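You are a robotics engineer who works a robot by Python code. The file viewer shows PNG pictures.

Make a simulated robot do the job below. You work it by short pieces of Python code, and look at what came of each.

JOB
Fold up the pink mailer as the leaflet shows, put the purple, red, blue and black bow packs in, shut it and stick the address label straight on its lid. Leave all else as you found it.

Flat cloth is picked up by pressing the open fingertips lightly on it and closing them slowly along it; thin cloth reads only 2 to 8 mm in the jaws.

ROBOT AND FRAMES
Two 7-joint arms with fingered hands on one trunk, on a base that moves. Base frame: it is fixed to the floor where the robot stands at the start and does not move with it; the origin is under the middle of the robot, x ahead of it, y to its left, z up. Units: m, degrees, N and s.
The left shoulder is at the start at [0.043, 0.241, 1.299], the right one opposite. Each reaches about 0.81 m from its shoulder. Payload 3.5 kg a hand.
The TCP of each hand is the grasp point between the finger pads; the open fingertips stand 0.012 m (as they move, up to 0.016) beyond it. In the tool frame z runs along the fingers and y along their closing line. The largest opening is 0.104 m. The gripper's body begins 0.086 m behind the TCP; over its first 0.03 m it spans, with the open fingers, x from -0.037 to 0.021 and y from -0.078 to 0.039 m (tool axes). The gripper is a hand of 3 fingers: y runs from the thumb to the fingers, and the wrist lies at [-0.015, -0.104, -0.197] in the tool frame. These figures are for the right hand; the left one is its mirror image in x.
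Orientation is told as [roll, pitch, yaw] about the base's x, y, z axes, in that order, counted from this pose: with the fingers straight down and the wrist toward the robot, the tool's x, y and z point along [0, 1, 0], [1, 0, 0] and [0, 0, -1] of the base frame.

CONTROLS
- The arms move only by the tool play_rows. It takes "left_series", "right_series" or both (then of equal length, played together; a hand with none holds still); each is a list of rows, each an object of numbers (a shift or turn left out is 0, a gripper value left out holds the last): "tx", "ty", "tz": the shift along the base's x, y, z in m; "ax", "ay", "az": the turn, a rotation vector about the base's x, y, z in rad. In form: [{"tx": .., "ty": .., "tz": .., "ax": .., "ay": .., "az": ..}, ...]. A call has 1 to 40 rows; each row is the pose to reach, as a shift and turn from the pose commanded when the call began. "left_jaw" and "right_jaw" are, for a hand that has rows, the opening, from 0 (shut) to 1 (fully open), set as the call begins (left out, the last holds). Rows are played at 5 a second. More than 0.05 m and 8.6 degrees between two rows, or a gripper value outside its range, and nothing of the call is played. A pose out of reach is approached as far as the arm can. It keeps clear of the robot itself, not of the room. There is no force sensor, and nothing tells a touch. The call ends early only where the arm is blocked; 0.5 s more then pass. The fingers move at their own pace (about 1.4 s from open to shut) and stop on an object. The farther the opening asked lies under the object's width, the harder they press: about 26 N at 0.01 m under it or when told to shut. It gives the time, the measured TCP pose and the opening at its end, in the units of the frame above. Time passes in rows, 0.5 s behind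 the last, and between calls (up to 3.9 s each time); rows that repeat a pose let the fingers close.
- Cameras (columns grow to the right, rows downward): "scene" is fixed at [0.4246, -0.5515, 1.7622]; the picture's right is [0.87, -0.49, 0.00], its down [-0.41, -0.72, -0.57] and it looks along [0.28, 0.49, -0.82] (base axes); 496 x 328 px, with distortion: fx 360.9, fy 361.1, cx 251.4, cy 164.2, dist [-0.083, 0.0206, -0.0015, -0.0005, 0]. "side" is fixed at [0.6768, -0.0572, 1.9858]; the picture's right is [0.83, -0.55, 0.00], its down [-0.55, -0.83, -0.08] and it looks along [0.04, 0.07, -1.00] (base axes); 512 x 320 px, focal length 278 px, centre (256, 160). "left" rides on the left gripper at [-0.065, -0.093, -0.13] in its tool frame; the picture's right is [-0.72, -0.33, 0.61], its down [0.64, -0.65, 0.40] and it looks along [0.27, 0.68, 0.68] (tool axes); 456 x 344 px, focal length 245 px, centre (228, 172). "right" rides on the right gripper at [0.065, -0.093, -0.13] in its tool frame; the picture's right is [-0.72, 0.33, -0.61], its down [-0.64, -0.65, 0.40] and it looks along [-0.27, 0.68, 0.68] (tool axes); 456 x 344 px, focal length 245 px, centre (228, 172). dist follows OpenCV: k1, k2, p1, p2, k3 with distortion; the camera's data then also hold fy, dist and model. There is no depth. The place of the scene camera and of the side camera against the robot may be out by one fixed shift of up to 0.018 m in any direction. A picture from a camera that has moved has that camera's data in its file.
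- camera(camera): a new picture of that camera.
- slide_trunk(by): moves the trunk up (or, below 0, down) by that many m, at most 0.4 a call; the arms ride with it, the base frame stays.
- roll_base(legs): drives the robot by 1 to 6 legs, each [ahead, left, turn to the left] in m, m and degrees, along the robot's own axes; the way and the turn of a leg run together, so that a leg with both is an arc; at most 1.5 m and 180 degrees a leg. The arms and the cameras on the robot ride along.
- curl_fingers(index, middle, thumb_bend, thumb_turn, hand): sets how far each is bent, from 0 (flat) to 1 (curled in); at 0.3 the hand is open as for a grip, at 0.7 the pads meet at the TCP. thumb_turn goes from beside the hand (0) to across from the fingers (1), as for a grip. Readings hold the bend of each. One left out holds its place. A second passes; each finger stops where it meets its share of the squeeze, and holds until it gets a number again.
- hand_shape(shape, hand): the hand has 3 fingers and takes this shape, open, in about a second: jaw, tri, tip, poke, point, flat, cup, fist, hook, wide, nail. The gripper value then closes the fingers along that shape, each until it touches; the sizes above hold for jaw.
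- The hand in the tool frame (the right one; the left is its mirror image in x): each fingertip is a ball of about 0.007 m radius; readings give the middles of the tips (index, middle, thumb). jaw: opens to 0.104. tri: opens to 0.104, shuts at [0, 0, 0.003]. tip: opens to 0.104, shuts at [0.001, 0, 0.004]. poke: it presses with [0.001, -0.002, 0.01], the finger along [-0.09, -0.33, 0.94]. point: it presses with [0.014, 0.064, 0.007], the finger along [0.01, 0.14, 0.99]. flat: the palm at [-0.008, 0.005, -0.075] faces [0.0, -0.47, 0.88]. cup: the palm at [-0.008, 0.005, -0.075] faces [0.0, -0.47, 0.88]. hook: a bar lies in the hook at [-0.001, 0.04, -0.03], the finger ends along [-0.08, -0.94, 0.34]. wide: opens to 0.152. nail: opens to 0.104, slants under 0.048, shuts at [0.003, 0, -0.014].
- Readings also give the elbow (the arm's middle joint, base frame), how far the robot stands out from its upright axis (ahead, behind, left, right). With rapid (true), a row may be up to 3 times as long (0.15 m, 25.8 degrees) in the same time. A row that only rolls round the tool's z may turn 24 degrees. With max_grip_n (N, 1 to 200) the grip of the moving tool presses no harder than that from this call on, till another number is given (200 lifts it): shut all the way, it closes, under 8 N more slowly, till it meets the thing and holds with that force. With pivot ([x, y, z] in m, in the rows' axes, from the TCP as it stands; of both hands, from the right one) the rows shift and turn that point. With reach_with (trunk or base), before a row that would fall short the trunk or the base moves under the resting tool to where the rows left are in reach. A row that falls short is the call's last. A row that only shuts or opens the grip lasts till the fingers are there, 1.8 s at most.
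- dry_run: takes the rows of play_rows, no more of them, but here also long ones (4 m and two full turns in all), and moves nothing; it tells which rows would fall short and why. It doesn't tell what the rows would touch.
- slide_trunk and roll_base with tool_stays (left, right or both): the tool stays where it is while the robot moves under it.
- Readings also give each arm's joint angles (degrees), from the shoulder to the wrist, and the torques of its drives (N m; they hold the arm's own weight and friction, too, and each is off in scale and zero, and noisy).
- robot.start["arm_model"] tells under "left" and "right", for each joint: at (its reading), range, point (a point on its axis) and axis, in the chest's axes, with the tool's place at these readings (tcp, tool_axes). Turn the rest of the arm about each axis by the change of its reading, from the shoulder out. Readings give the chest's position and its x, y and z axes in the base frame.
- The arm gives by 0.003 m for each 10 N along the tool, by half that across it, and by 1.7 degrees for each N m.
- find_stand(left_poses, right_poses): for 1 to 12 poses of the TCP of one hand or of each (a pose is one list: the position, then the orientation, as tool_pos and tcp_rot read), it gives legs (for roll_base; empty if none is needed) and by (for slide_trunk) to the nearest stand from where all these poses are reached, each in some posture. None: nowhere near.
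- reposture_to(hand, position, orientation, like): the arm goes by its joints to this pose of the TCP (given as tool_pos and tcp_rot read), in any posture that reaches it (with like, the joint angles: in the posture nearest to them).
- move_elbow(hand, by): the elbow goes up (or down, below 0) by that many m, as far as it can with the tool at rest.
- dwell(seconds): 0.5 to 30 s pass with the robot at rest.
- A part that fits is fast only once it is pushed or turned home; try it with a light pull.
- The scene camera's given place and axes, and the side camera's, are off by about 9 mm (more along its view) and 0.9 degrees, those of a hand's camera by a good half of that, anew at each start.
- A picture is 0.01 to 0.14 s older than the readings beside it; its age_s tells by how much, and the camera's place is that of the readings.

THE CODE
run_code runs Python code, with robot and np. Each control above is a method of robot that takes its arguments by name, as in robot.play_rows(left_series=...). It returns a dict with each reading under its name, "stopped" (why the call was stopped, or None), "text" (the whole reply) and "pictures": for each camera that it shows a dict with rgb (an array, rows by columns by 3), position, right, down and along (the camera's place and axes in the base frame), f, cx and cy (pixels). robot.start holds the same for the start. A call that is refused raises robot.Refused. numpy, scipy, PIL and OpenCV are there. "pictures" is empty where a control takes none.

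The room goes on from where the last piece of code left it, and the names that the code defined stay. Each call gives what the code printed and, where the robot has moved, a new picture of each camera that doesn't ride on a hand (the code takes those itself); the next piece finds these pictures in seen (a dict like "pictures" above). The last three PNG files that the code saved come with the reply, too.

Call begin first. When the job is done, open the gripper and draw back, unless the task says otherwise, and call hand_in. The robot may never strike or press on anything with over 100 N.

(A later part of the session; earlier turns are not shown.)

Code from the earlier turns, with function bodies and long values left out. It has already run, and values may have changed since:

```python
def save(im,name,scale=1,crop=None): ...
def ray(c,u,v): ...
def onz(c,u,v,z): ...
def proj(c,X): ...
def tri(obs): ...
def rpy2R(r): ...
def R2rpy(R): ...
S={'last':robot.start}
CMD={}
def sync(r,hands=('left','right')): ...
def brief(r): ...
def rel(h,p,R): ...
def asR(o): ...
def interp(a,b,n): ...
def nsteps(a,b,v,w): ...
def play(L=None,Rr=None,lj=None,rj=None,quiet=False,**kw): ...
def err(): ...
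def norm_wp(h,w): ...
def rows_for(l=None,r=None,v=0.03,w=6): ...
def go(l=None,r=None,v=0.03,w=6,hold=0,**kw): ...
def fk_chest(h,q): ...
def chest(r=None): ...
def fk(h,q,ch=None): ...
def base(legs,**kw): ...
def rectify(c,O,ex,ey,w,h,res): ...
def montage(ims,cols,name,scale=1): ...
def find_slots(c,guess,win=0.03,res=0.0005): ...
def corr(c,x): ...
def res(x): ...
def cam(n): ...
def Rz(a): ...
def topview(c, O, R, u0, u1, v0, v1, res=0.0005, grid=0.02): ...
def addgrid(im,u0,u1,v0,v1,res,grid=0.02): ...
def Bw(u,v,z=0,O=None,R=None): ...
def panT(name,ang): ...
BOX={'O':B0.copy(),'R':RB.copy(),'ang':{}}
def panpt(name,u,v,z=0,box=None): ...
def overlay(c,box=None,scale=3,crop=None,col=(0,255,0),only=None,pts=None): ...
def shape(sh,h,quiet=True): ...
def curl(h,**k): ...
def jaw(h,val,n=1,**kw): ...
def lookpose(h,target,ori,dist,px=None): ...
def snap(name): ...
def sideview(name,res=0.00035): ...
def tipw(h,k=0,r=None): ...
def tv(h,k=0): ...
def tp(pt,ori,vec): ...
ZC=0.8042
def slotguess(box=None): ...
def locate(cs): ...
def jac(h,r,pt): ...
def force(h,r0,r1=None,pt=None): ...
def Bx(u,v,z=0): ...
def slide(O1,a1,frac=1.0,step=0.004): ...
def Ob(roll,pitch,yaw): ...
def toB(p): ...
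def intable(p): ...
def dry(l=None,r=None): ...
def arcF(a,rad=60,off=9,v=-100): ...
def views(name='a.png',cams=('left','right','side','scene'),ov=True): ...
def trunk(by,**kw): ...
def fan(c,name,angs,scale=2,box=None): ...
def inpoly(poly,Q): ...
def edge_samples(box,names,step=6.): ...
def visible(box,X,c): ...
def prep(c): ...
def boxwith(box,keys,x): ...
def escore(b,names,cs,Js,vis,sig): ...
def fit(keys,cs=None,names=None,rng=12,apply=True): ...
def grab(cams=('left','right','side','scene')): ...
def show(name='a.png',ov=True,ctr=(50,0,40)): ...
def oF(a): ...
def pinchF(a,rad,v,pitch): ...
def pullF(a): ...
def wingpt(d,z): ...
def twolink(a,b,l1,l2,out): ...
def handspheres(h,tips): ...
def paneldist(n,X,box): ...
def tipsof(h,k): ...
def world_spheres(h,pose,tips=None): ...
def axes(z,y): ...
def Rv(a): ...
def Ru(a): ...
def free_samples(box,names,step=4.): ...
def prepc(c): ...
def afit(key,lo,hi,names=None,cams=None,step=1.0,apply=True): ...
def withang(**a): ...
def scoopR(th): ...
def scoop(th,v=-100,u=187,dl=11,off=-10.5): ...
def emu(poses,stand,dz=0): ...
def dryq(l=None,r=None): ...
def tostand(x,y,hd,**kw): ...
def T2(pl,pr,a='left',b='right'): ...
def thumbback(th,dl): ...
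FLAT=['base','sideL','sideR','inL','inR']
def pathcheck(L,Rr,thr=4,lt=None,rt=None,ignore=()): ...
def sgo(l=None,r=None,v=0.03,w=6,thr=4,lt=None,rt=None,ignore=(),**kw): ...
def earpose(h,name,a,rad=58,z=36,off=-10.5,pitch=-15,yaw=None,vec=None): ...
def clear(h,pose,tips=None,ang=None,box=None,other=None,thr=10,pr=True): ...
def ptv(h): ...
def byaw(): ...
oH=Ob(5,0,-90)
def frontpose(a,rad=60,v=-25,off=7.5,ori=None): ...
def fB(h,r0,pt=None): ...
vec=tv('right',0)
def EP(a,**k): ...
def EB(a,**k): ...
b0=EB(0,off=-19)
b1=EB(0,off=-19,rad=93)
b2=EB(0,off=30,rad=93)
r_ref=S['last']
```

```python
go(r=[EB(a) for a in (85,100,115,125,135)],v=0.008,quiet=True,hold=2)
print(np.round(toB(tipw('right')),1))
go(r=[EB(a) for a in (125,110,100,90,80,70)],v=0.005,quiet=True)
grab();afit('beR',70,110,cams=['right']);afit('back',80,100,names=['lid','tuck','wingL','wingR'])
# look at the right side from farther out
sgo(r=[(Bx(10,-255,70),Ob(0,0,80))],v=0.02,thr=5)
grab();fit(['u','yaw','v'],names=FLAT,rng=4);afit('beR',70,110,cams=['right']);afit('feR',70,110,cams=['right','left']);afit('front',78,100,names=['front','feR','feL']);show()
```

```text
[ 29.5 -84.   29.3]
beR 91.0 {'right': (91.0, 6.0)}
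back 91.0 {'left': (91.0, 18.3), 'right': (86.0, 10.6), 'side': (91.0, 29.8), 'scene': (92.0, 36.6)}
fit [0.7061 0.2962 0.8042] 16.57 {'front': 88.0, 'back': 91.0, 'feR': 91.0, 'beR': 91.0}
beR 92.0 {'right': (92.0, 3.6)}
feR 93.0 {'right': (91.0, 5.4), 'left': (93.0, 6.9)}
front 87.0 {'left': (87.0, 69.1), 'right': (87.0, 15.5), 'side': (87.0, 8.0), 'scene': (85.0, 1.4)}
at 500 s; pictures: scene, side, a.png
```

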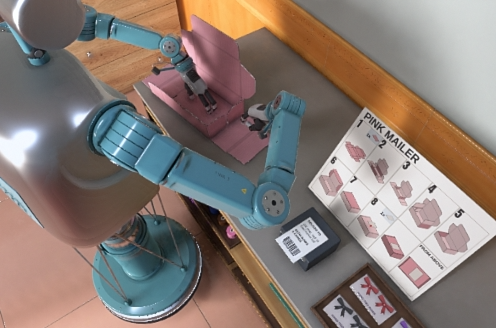

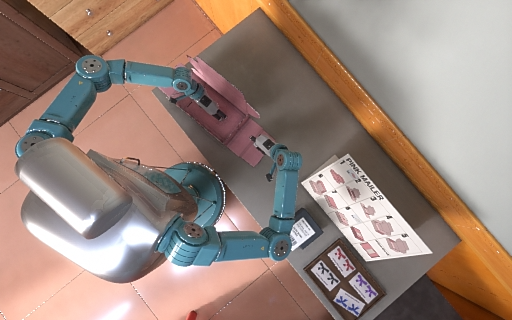

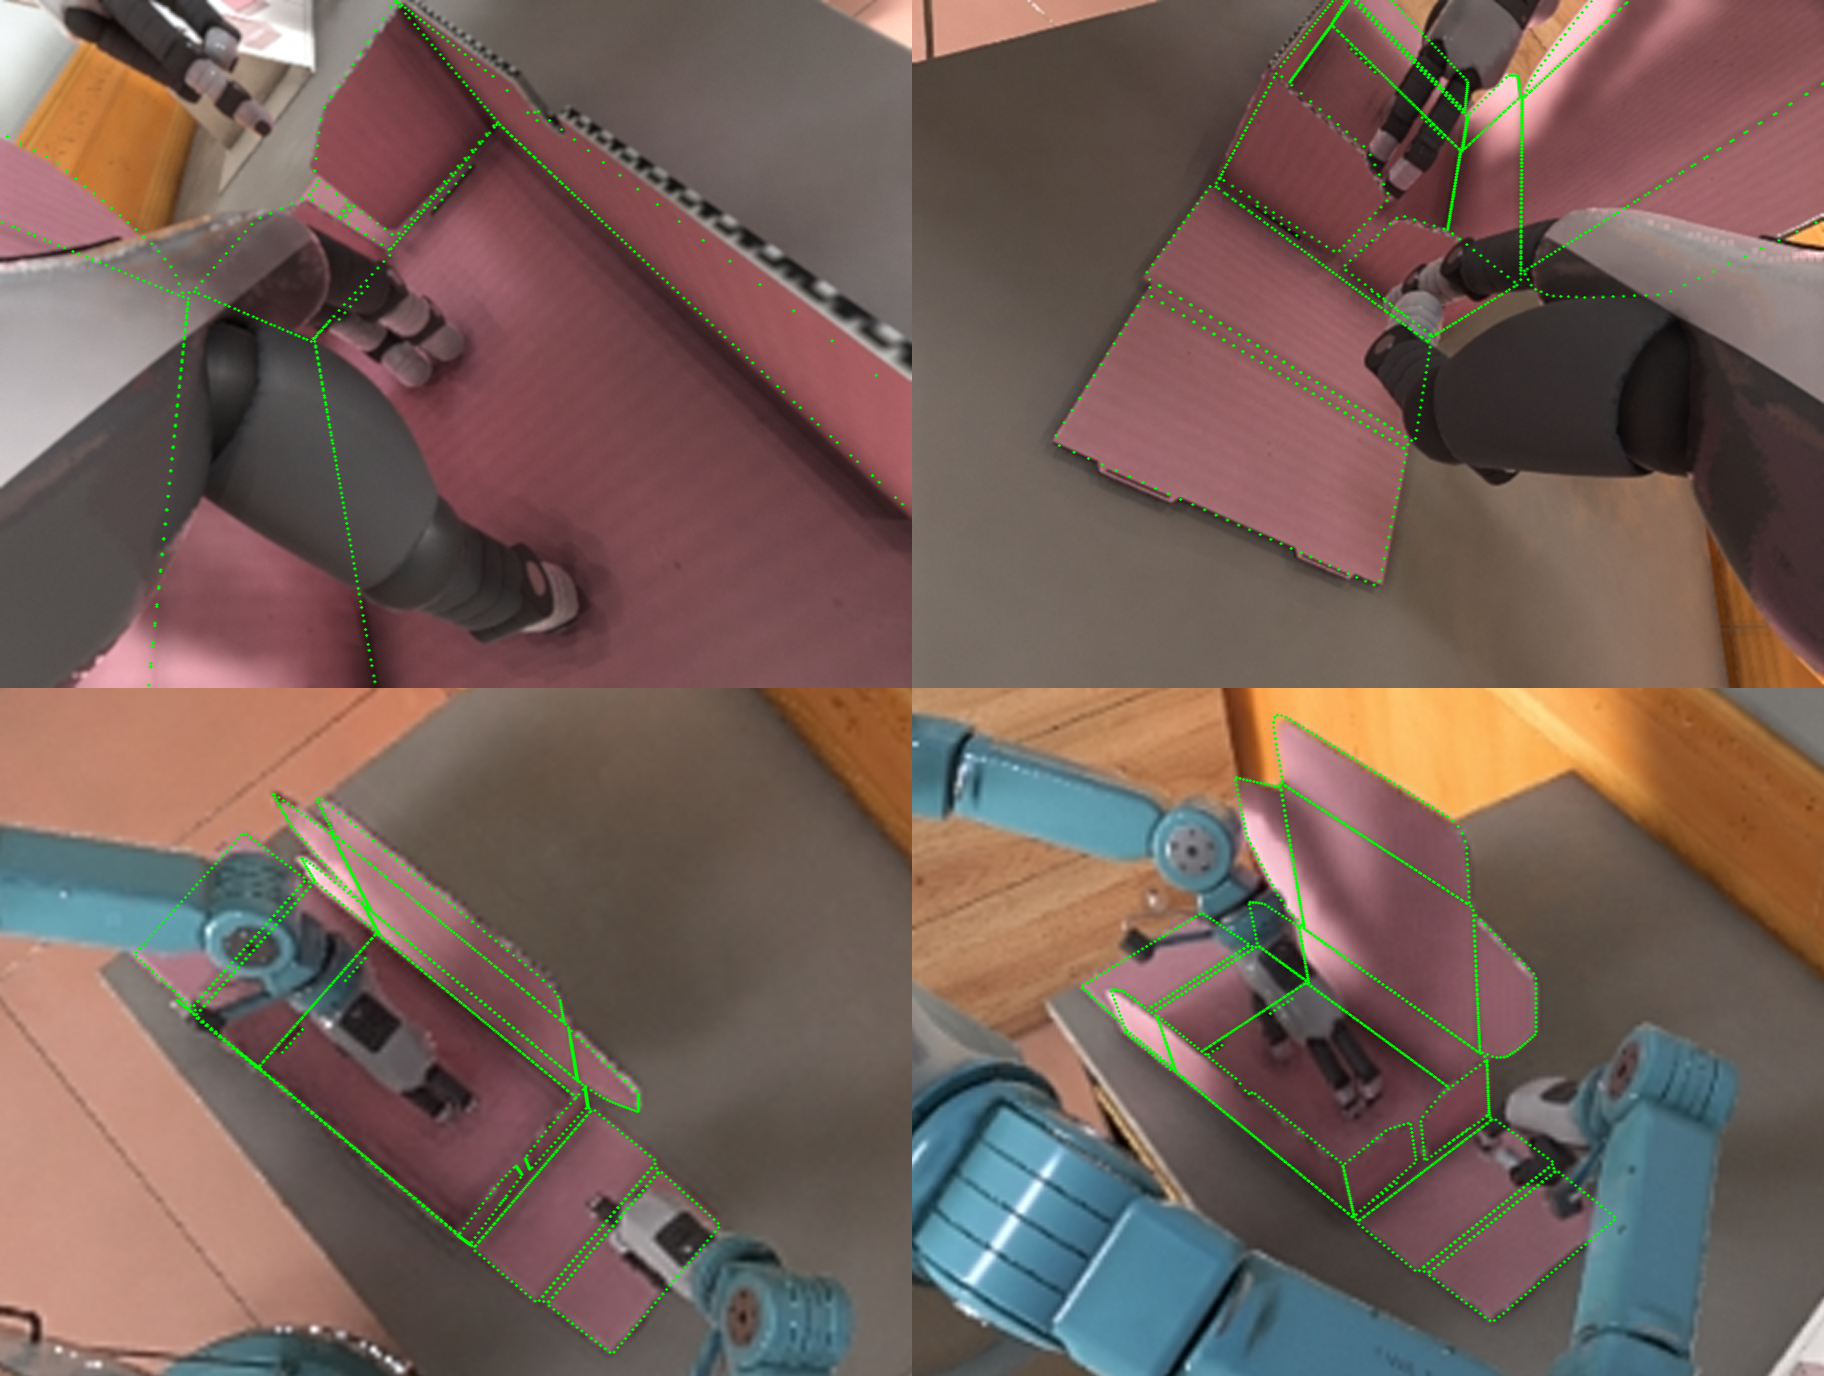

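```python
sgo(l=[(Bx(0,20,40),oH),(Bx(-10,90,125),oH)],r=[(Bx(0,-230,110),Ob(0,0,80)),(Bx(-15,-130,130),Ob(0,0,85))],v=0.02,thr=-12)
shape('point','left');shape('jaw','right')
tostand(0.243,0.214,8.3,tool_stays='both')
jaw('right',0.8,n=3)
print(S['last']['left_bend'],S['last']['left_fingertips'])
grab();fit(['u','yaw','v'],names=FLAT,rng=6);show()
```

```text
left point [0.27, 0.96, 1.0, 0.63] [[-0.0139, 0.0657, -0.0002], [0.0104, -0.0084, -0.0522], [-0.0189, 0.0339, -0.0276]] 0.0003 None
right jaw [0.3, 0.37, 0.32, 0.96] [[0.0063, 0.059, 0.0034], [-0.0111, 0.0499, 0.0037], [0.0007, -0.0546, 0.0026]] 0.0961 None
t=508.7 stopped=None
 left: [0.6706 0.3781 0.9292] [4.9, 0.3, -72.8] gap 0.0003 q [89.1, 46.7, -95.6, 111.1, 88.7, -45.0, -21.4]
 right: [0.7292 0.1655 0.9349] [0.2, 0.2, 101.6] gap 0.0984 q [55.1, 29.9, -41.1, 93.8, 81.7, -88.2, -47.3]
[0.241, 0.213, 8.3] [0.2873, 0.2188, 1.2119]
right jaw 0.8 [0.38, 0.38, 0.4, 0.98] [[0.006, 0.0488, 0.0042], [-0.0111, 0.0484, 0.0045], [0.0, -0.0495, 0.0028]] 0.0809 None
[0.29, 1.0, 0.98, 0.87] [[-0.0132, 0.0618, -0.0004], [0.0112, -0.0075, -0.0575], [-0.0169, 0.0313, -0.027]]
fit [0.7067 0.2967 0.8042] 16.57 {'front': 87.0, 'back': 91.0, 'feR': 93.0, 'beR': 92.0}
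at 510 s; pictures: scene, side, a.png
```

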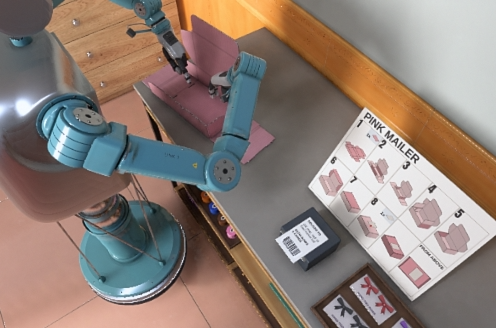

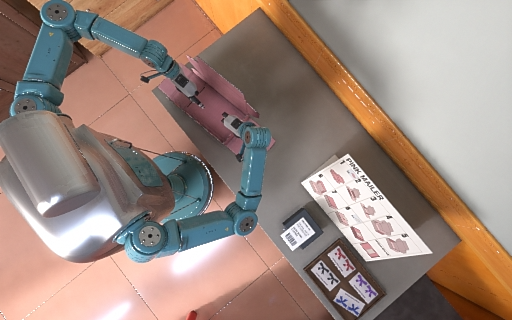

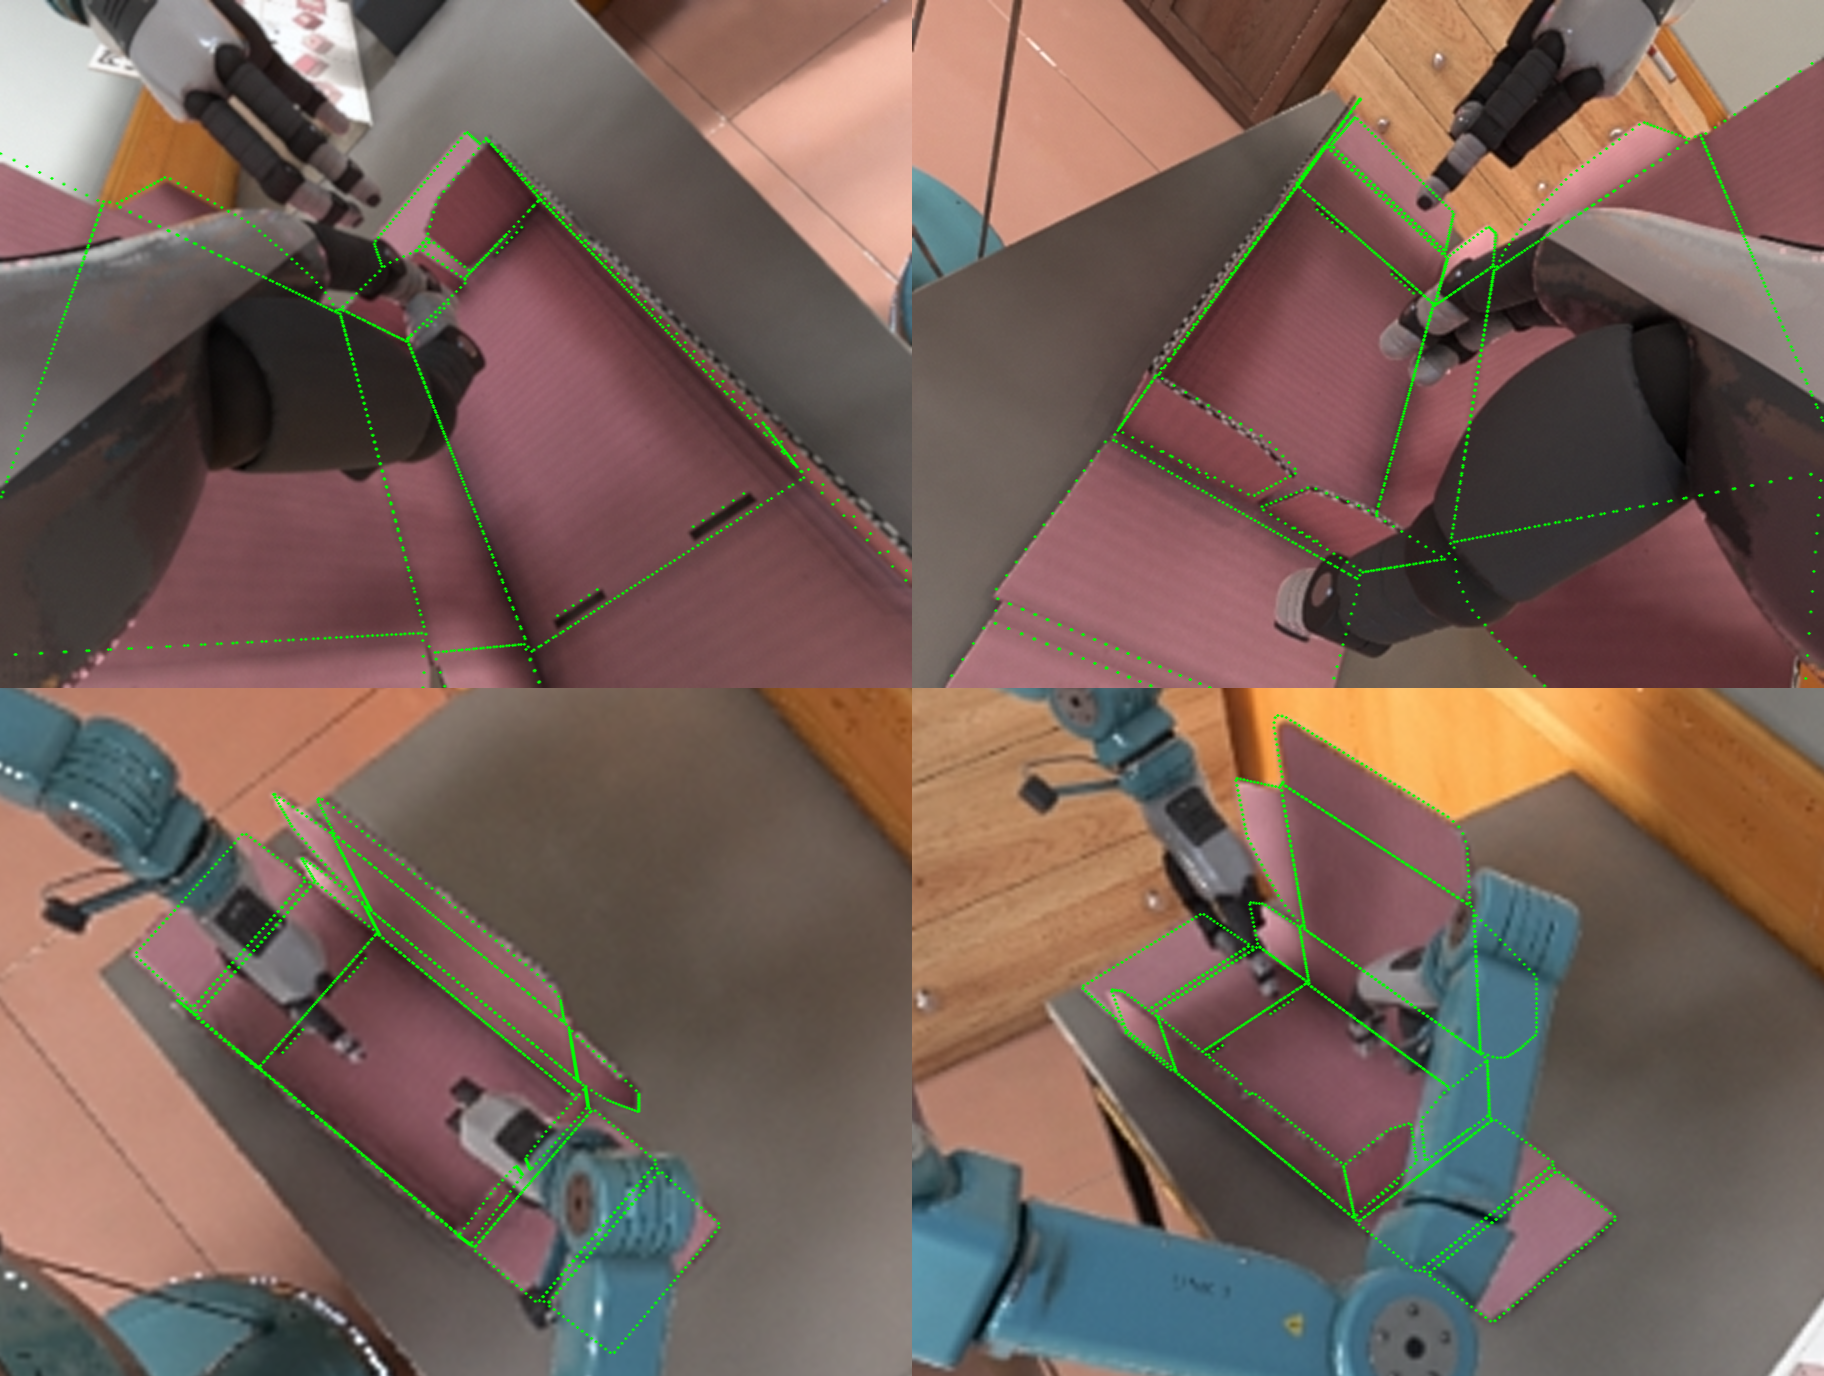

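```python
oHR=Ob(-5,0,90);BOX['ang']['front']=86
vecL=tv('left',0)
def EPL(a,**k): return earpose('left','feL',a,vec=vecL,**{'z':32,'rad':60,**k})
for a in (0,45,90,130):
    clear('left',EPL(a),ang={**BOX['ang'],'feL':a},other=((Bx(0,-20,10),oHR),None),thr=15)
e0=EPL(0,off=-22);e0u=(e0[0]+[0,0,0.085],e0[1])
print(dryq(l=[e0u,e0]+[EPL(a) for a in (0,45,90,130)]))
sgo(l=[e0u,e0],v=0.025)
sgo(r=[(Bx(0,-20,110),oHR),(Bx(0,-20,17),oHR)],v=0.02,thr=2)
r0=S['last']
go(r=[(Bx(0,-20,-2),oHR)],v=0.004,quiet=True);print(force('right',r0,pt=np.array(r0['right_tool_pos'])),toB(S['last']['right_tool_pos']))
r_ref=S['last']
for a in (0,15,30,45):
    go(l=[EPL(a)],v=0.006,quiet=True)
    print(a,fB('left',r_ref),np.round(toB(tipw('left')),1),S['last']['stopped'])
grab();fit(['u','yaw','v'],names=FLAT,rng=8);afit('front',70,105,names=['front']);afit('feL',0,60);show()
```

```text
l idx2/feL:0.6 idxT/feL:0.7 idx1/feL:3.0
   l idxT/feL:0.7 idx2/feL:4.5 idx1/feL:13.5
   l idxT/feL:0.7 idx2/feL:6.0
   l idxT/feL:0.7 idx2/feL:4.6 idx1/feL:13.3
OK
[-2.8 -3.2 23.9] [  0.6438 -18.0114   9.4   ]
0 [-0.3  0.5  0.2] [-91.8 179.   31.9] None
15 [-0.9  0.1 -0.5] [-75.5 180.6  32.1] None
30 [-1.6  0.6 -1. ] [-61.2 177.2  33.9] None
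45 [-1.4  0.5 -1.2] [-46.  168.   34.3] None
fit [0.7041 0.3003 0.8042] 16.47 {'front': 86.0, 'back': 91.0, 'feR': 93.0, 'beR': 92.0}
front 93.0 {'left': (89.0, 7.2), 'right': (93.0, 50.5), 'side': (88.0, 7.2), 'scene': (70.0, 11.8)}
feL 0.0 {'left': (0.0, 10.1), 'right': (0.0, 15.7), 'side': (0.0, 9.9), 'scene': (0.0, 4.5)}
at 522 s; pictures: scene, side, a.png
```

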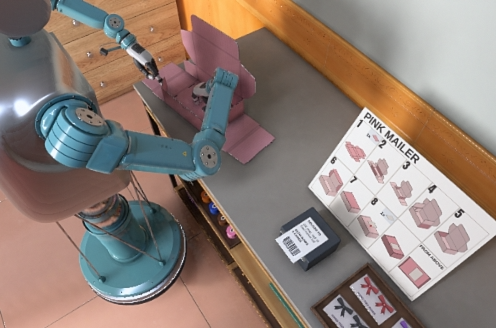

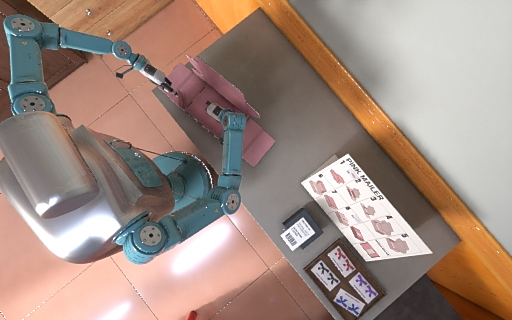

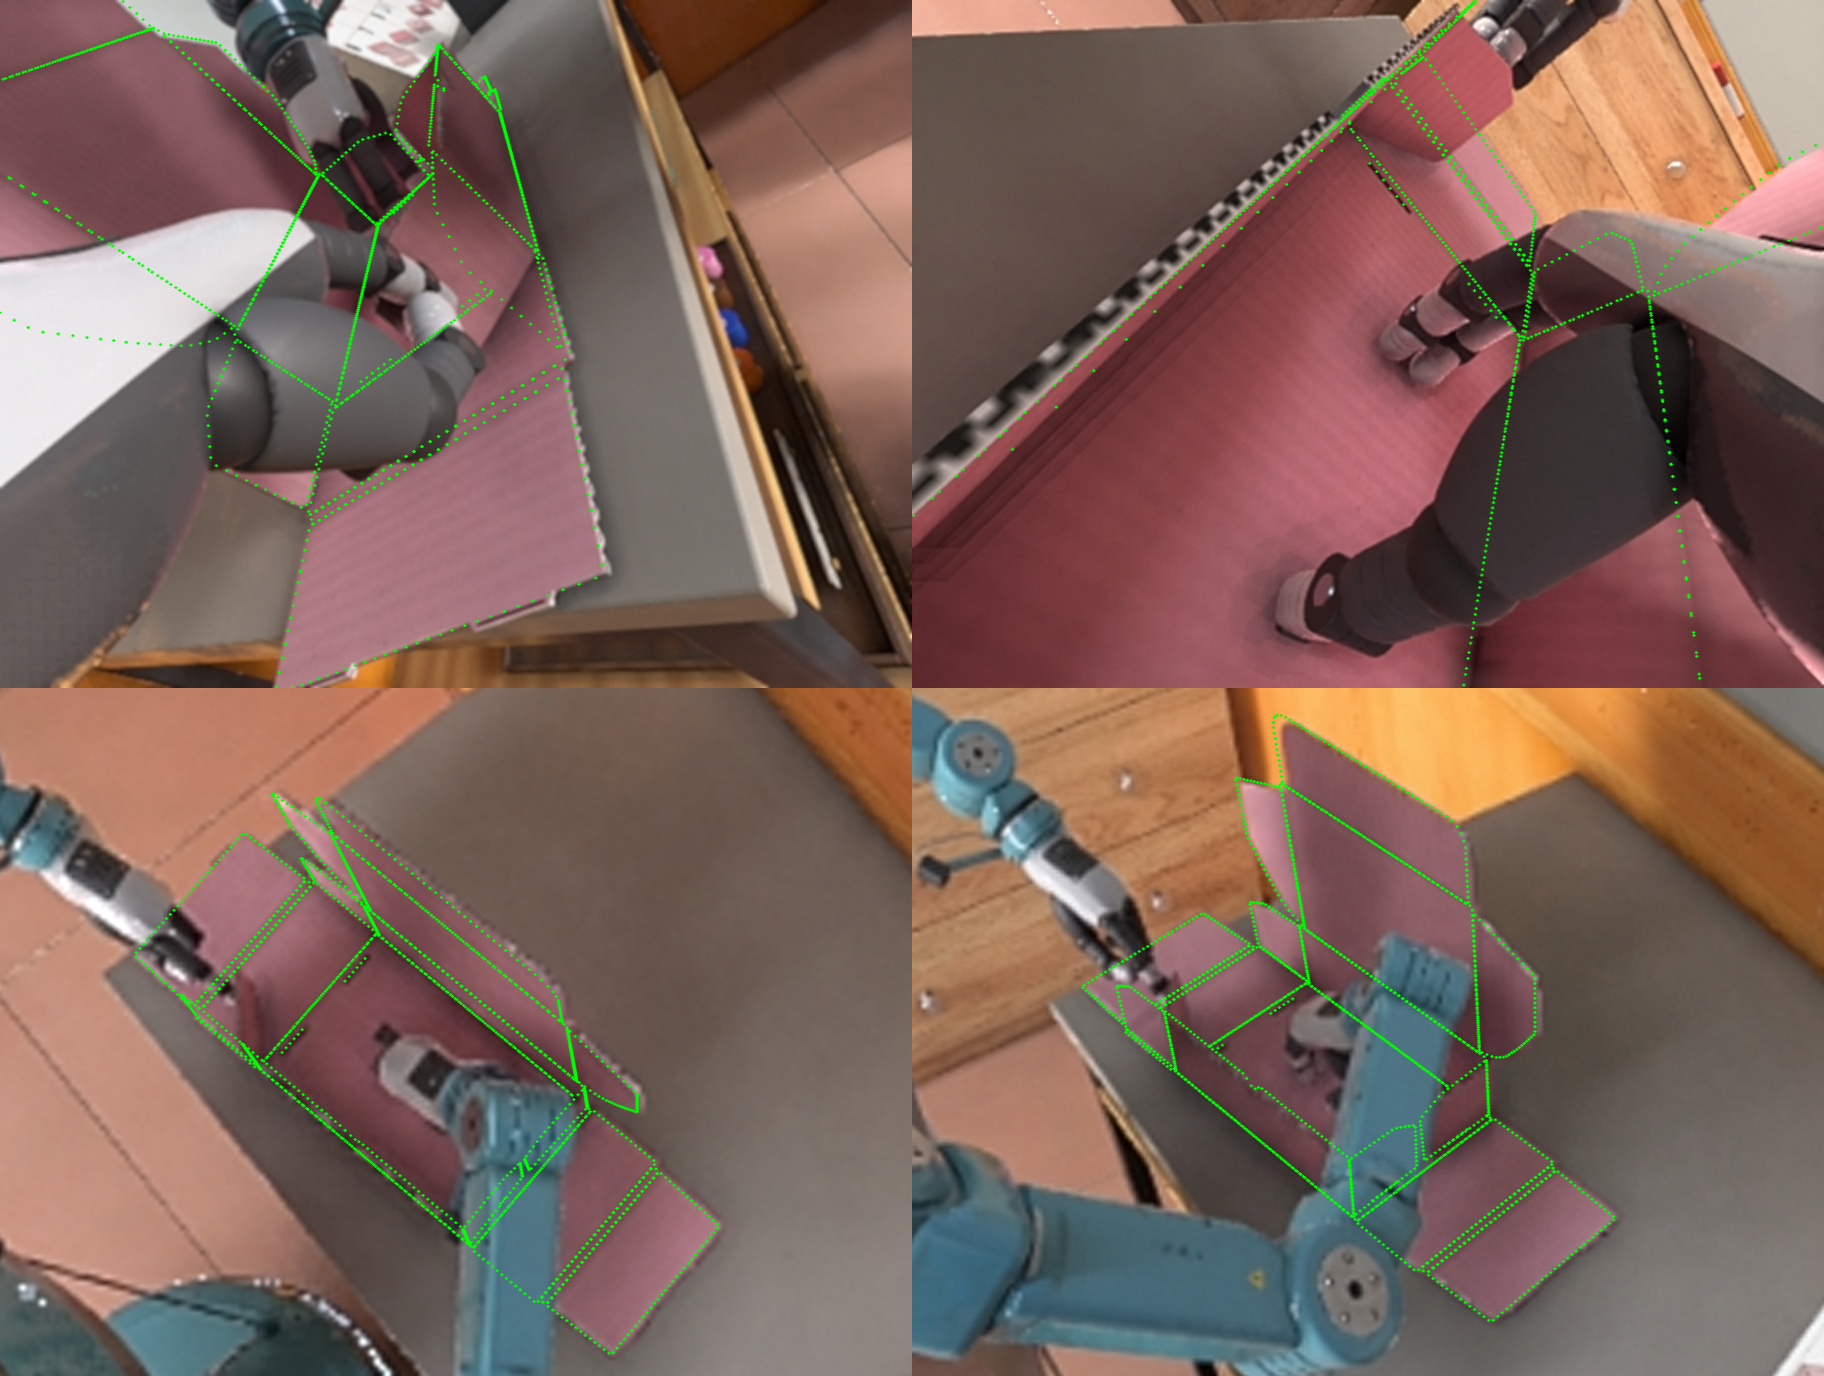

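```python
BOX['ang'].update(front=90,feL=43)
for a in (58,70,85,100,112,122,127):
    go(l=[EPL(a)],v=0.007,quiet=True)
    f=fB('left',r_ref);print(a,f,np.round(toB(tipw('left')),1),S['last']['left_bend'],S['last']['stopped'])
    if np.linalg.norm(f)>9: break
grab(('left','right'));afit('feL',100,145)
go(l=[EPL(a) for a in (120,110,100,90,80,70)],v=0.005,quiet=True)
grab();fit(['u','yaw','v'],names=FLAT,rng=6);afit('front',80,100,names=['front']);afit('feL',70,110,cams=['left','right']);show()
```

```text
58 [-1.6  0.8 -0.8] [-32.  159.8  31.4] [0.29, 1.0, 0.98, 0.87] None
70 [-1.5  1.6 -0.4] [-26.2 150.9  32.1] [0.3, 1.0, 0.98, 0.87] None
85 [-1.4  1.8 -1.2] [-19.7 134.2  31.3] [0.29, 1.0, 0.98, 0.87] None
100 [-1.3  3.2 -0.1] [-17.8 118.9  30.8] [0.29, 1.0, 0.98, 0.87] None
112 [-0.9  3.4 -0.3] [-19.9 106.2  33.4] [0.29, 1.0, 0.98, 0.87] None
122 [-1.1  3.6  0.1] [-23.6  96.1  33. ] [0.29, 1.0, 0.98, 0.87] None
127 [-1.4  5.1  0.8] [-23.5  90.8  31.2] [0.29, 1.0, 0.98, 0.87] None
feL 127.0 {'left': (127.0, 5.8), 'right': (128.0, 6.1)}
fit [0.7064 0.3005 0.8042] 17.07 {'front': 90.0, 'back': 91.0, 'feR': 93.0, 'beR': 92.0, 'feL': 127.0}
front 88.0 {'left': (85.0, 11.3), 'right': (88.0, 49.2), 'side': (87.0, 3.8), 'scene': (86.0, 1.1)}
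feL 84.0 {'left': (110.0, 5.6), 'right': (87.0, 5.5)}
at 532 s; pictures: scene, side, a.png
```

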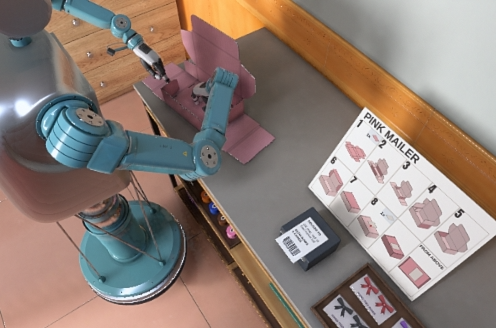

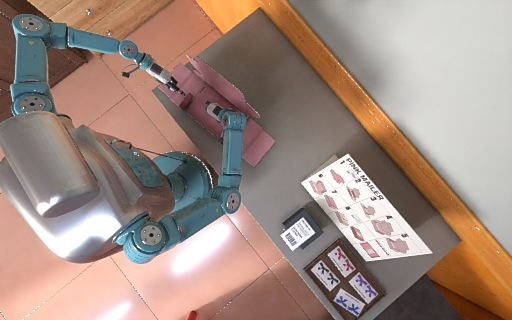

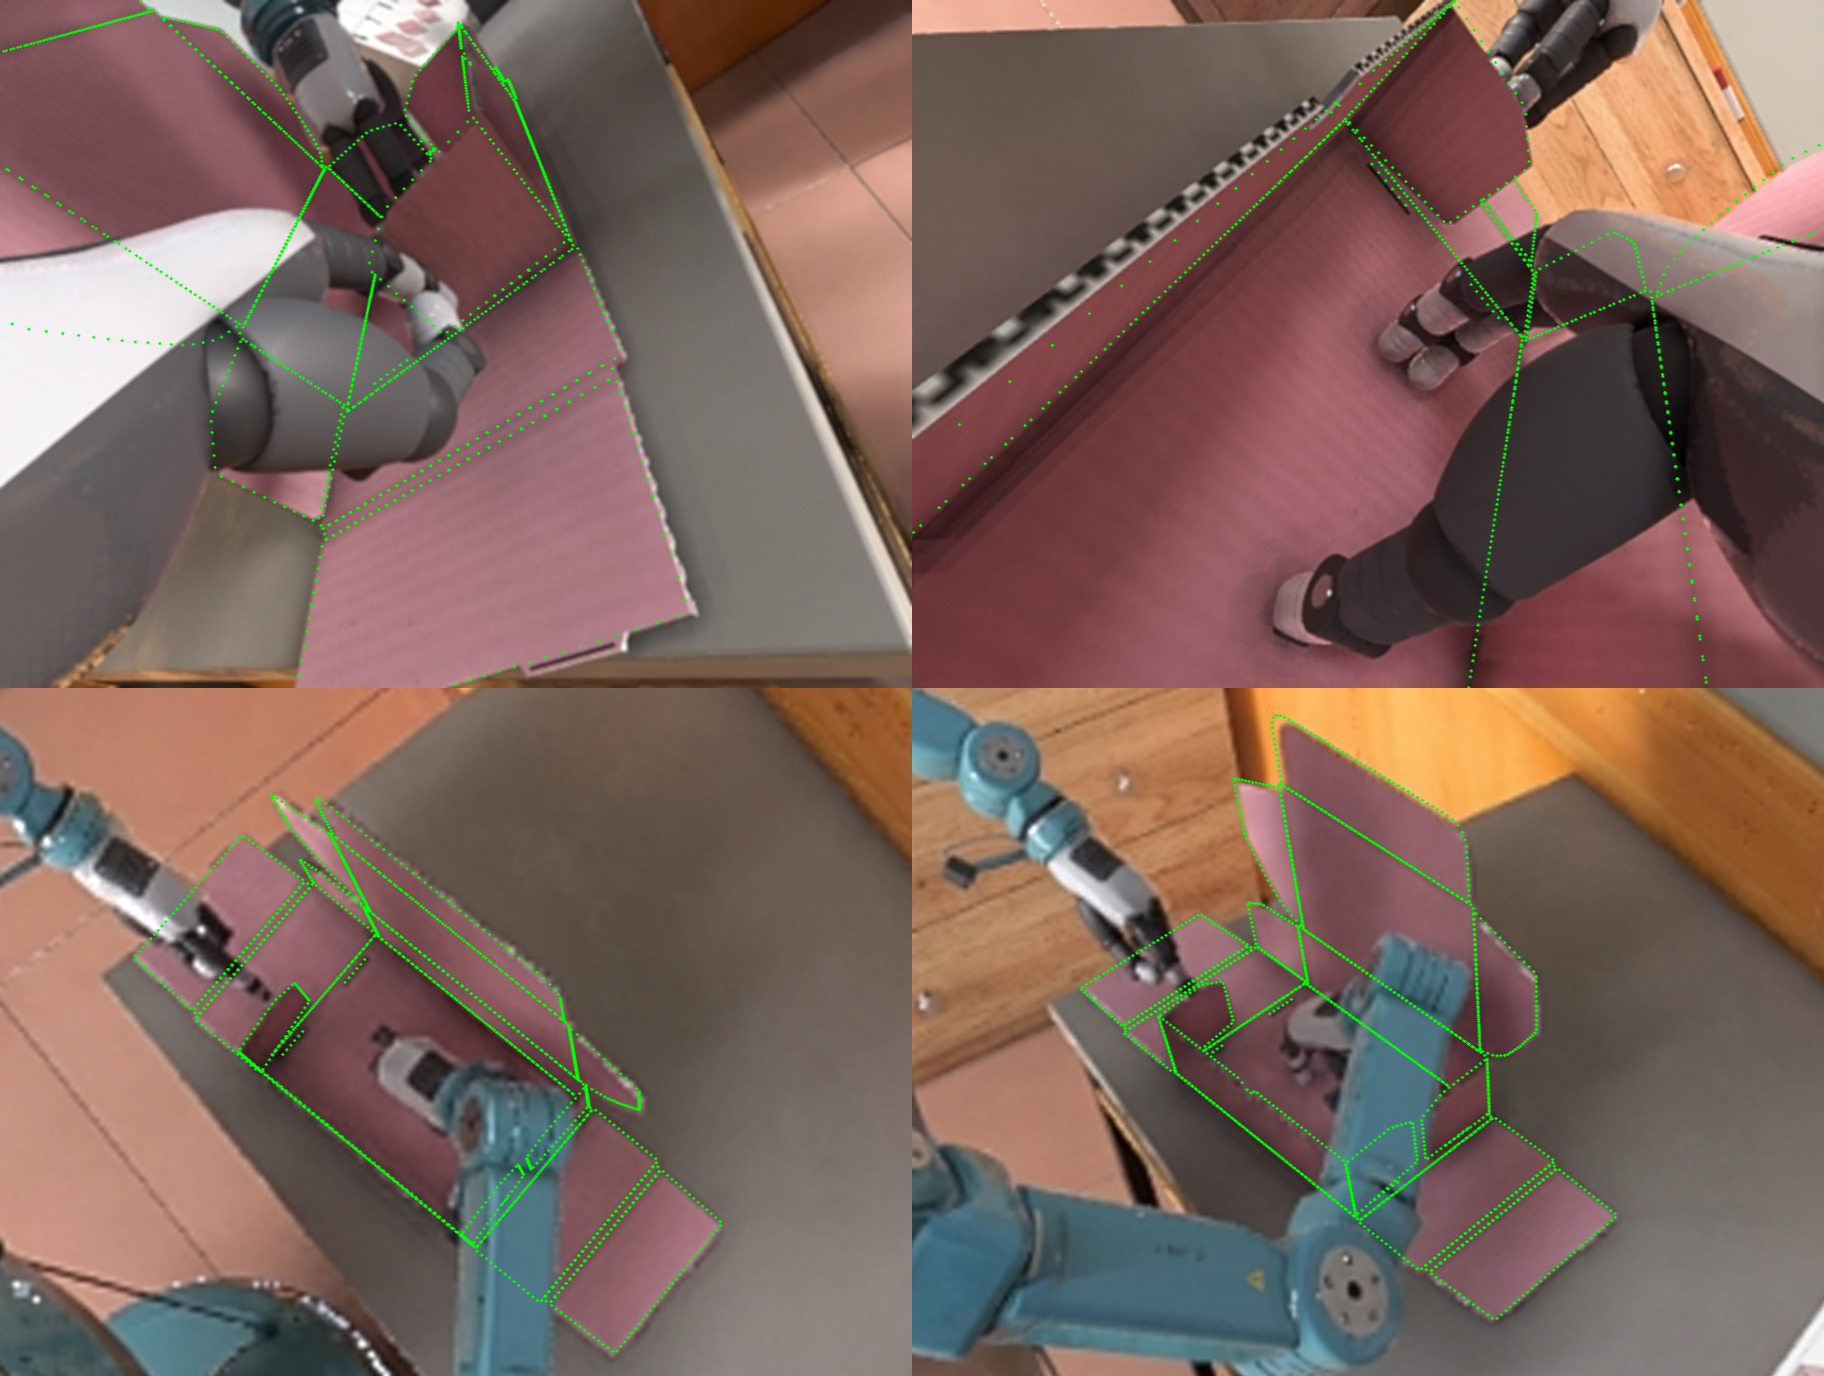

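```python
BOX['ang'].update(front=89)
go(l=[EPL(a) for a in (85,100,115,124,131)],v=0.008,quiet=True,hold=2)
go(l=[EPL(a) for a in (120,110,100,90,80,70)],v=0.005,quiet=True)
grab();afit('feL',78,100,cams=['left','right'])
def EBL(a,**k): return earpose('left','beL',a,vec=vecL,**{'z':30,'rad':61,'pitch':-3,'yaw':86,**k})
b0=EBL(0,off=-19);b1=EBL(0,off=-19,rad=95);b2=EBL(0,off=30,rad=95)
print(dryq(l=[b2,b1,b0]+[EBL(a) for a in (0,20,45,70,90,110,130)]))
sgo(l=[b2,b1,b0],v=0.015,thr=5)
r_ref=S['last'];brief(r_ref)
for a in (0,15,30,45,58,70,82,94,106,118,127):
    go(l=[EBL(a)],v=0.007,quiet=True)
    f=fB('left',r_ref);print(a,f,np.round(toB(tipw('left')),1),S['last']['left_bend'],S['last']['stopped'])
    if np.linalg.norm(f)>9: break
grab();fit(['u','yaw','v'],names=FLAT,rng=8);afit('back',80,115,names=['lid','tuck','wingL','wingR']);afit('beL',a-20,a+15);show()
```

```text
feL 85.0 {'left': (82.0, 1.5), 'right': (87.0, 2.4)}
OK
t=541.9 stopped=None
 left: [0.738  0.5642 0.8307] [0.2, -3.1, -68.7] gap 0.0959 q [78.0, 46.9, -95.4, 63.3, 130.5, -53.0, -82.4]
 right: [0.7131 0.2811 0.8142] [-5.3, -0.6, 106.8] gap 0.0816 q [49.2, 13.9, -52.1, 77.9, 68.3, -70.9, -58.5]
0 [ 0.1 -0.6 -0.7] [ 89.4 180.1  32.3] [0.29, 1.0, 0.98, 0.87] None
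15 [ 0.7 -0.   0.2] [ 73.4 182.   30.6] [0.29, 1.0, 0.98, 0.87] None
30 [0.9 0.7 0.3] [ 58.8 179.5  28. ] [0.29, 1.0, 0.98, 0.87] None
45 [0.7 1.8 1.4] [ 42.5 169.8  28.8] [0.29, 1.0, 0.98, 0.87] None
58 [-0.1  2.2  1.9] [ 32.2 161.7  28. ] [0.3, 1.0, 0.98, 0.87] None
70 [0.1 1.7 0.8] [ 25.7 149.8  28.6] [0.28, 1.0, 0.98, 0.87] None
82 [-0.   2.7  2.1] [ 19.  136.3  29.2] [0.28, 1.0, 0.98, 0.87] None
94 [-0.6  2.6  2.1] [ 16.9 126.3  27.3] [0.29, 1.0, 0.98, 0.87] None
106 [-0.4  2.4  1.6] [ 17.2 114.2  28.1] [0.3, 1.0, 0.98, 0.87] None
118 [-0.7  3.1  2.3] [ 20.7 101.   29.4] [0.29, 1.0, 0.98, 0.87] None
127 [-0.6  3.   1.6] [23.1 90.4 29.8] [0.29, 1.0, 0.98, 0.87] None
fit [0.7084 0.2954 0.8042] 16.57 {'front': 89.0, 'back': 91.0, 'feR': 93.0, 'beR': 92.0, 'feL': 85.0}
back 93.0 {'left': (92.0, 20.5), 'right': (93.0, 12.0), 'side': (92.0, 19.4), 'scene': (93.0, 43.7)}
beL 113.0 {'left': (136.0, 11.6), 'right': (112.0, 4.2), 'side': (108.0, 0.8), 'scene': (119.0, 2.0)}
at 552 s; pictures: scene, side, a.png
```

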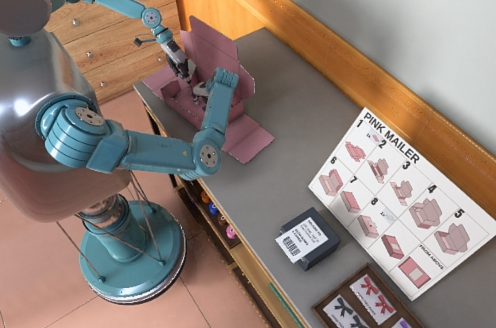

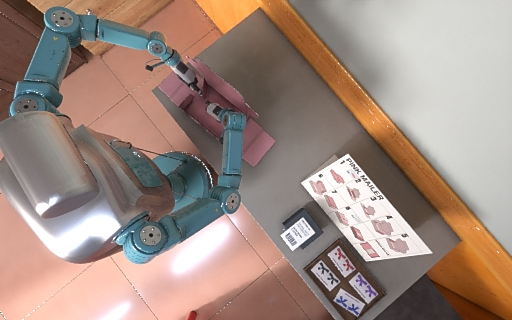

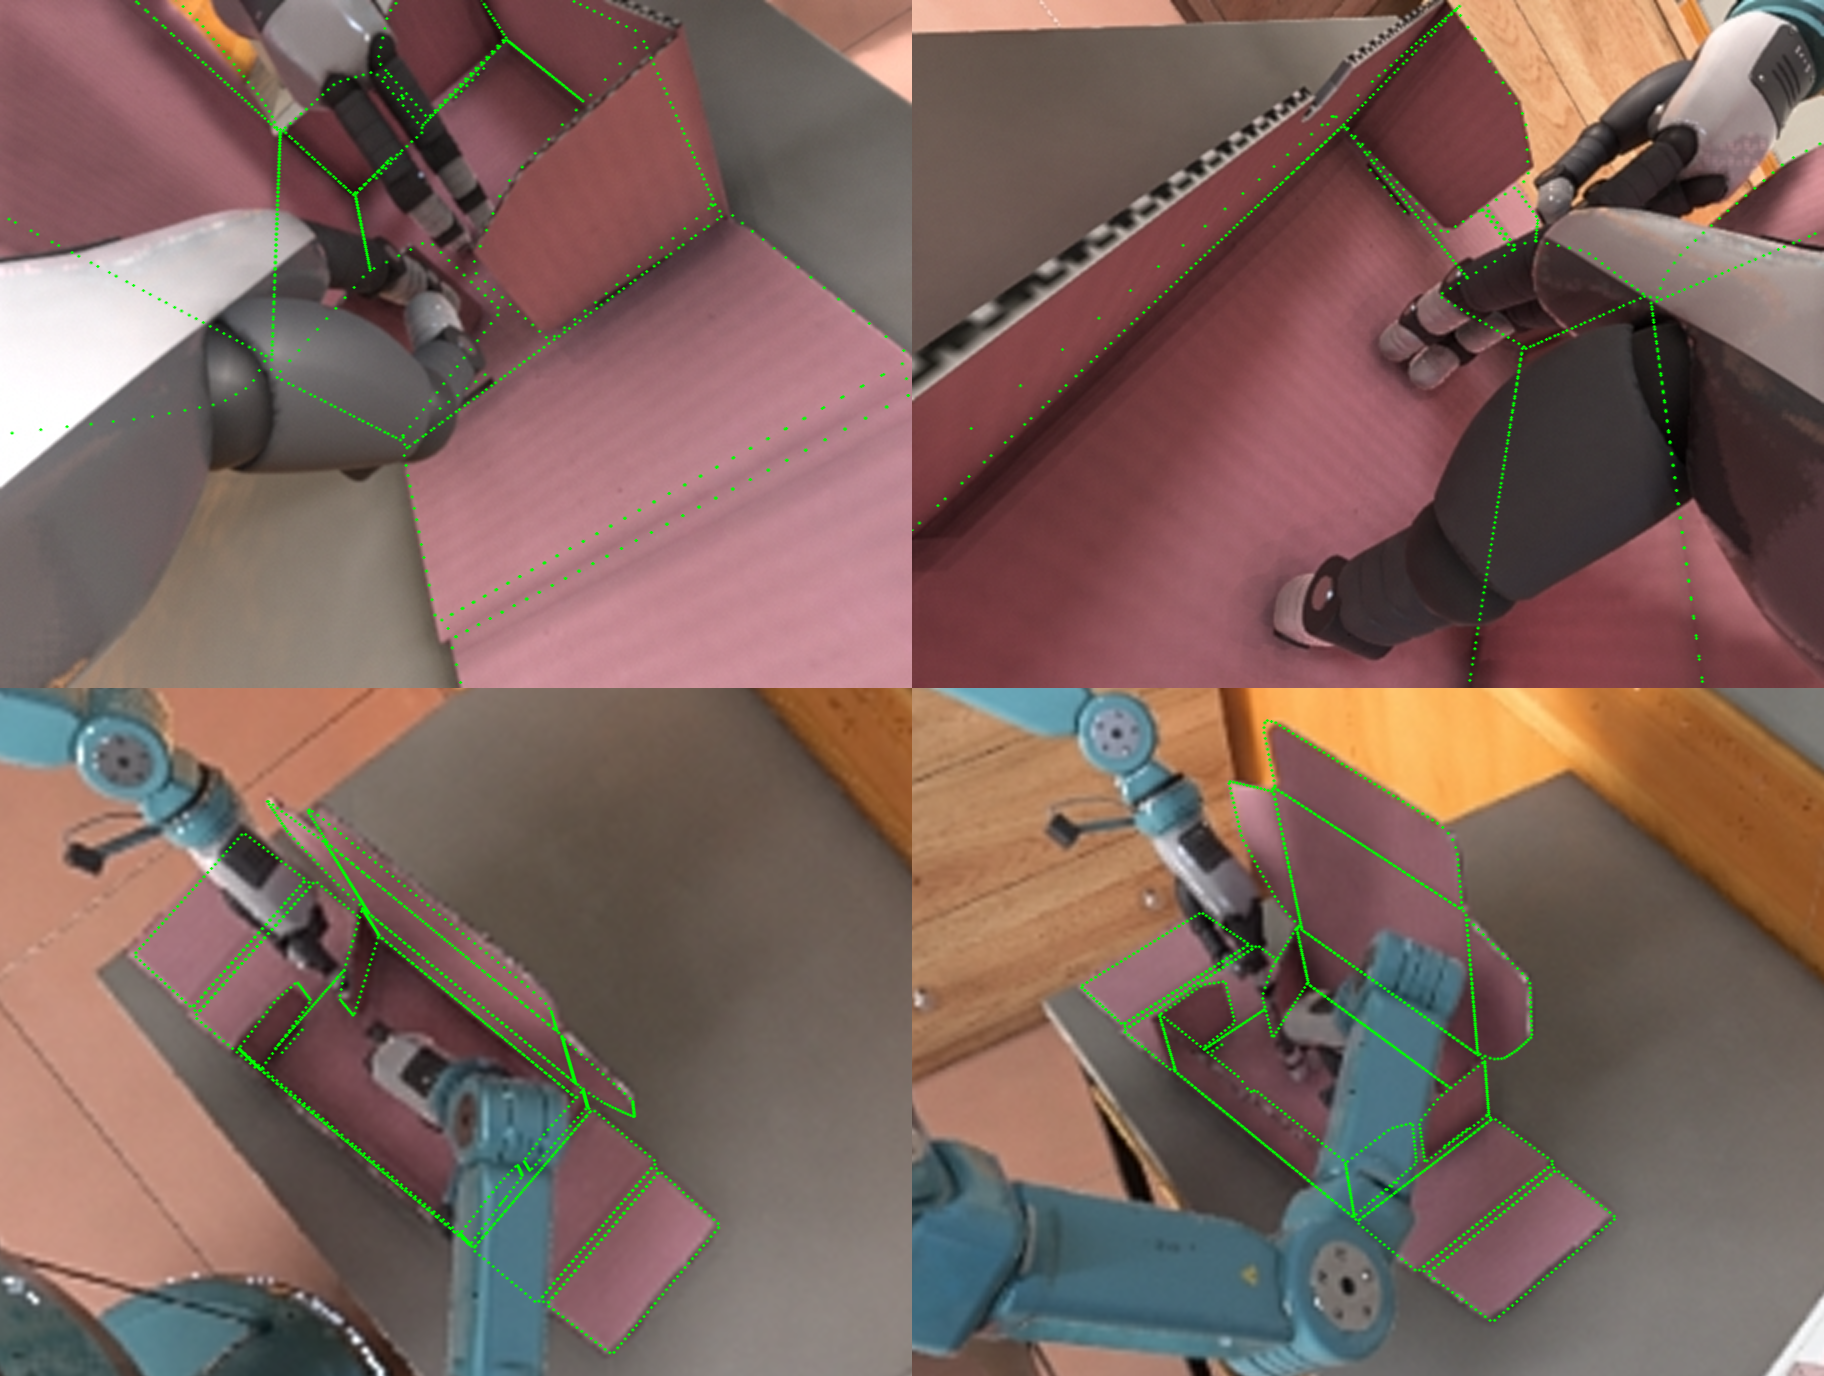

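```python
BOX['O']=np.array([0.7066,0.2975,ZC]);BOX['ang']['back']=92
go(l=[EBL(132)],v=0.005,quiet=True,hold=2)
go(l=[EBL(a) for a in (120,110,100,90,80,70)],v=0.005,quiet=True)
BOX['ang']['beL']=88
sgo(l=[(Bx(10,240,95),Ob(0,0,-80))],v=0.02,thr=3)
grab();fit(['u','yaw','v'],names=FLAT,rng=4);afit('back',80,100,names=['lid','tuck','wingL','wingR']);afit('front',78,100,names=['front','feR','feL']);afit('beL',70,105,cams=['left']);afit('feL',70,105,cams=['left','right']);show()
```

```text
fit [0.7067 0.2999 0.8042] 16.97 {'front': 89.0, 'back': 92.0, 'feR': 93.0, 'beR': 92.0, 'feL': 85.0, 'beL': 88.0}
back 93.0 {'left': (94.0, 34.9), 'right': (92.0, 15.3), 'side': (92.0, 22.0), 'scene': (93.0, 36.9)}
front 87.0 {'left': (86.0, 30.5), 'right': (87.0, 49.6), 'side': (85.0, 4.0), 'scene': (86.0, 0.5)}
beL 90.0 {'left': (90.0, 3.5)}
feL 90.0 {'left': (89.0, 4.4), 'right': (91.0, 5.5)}
at 558 s; pictures: scene, side, a.png
```

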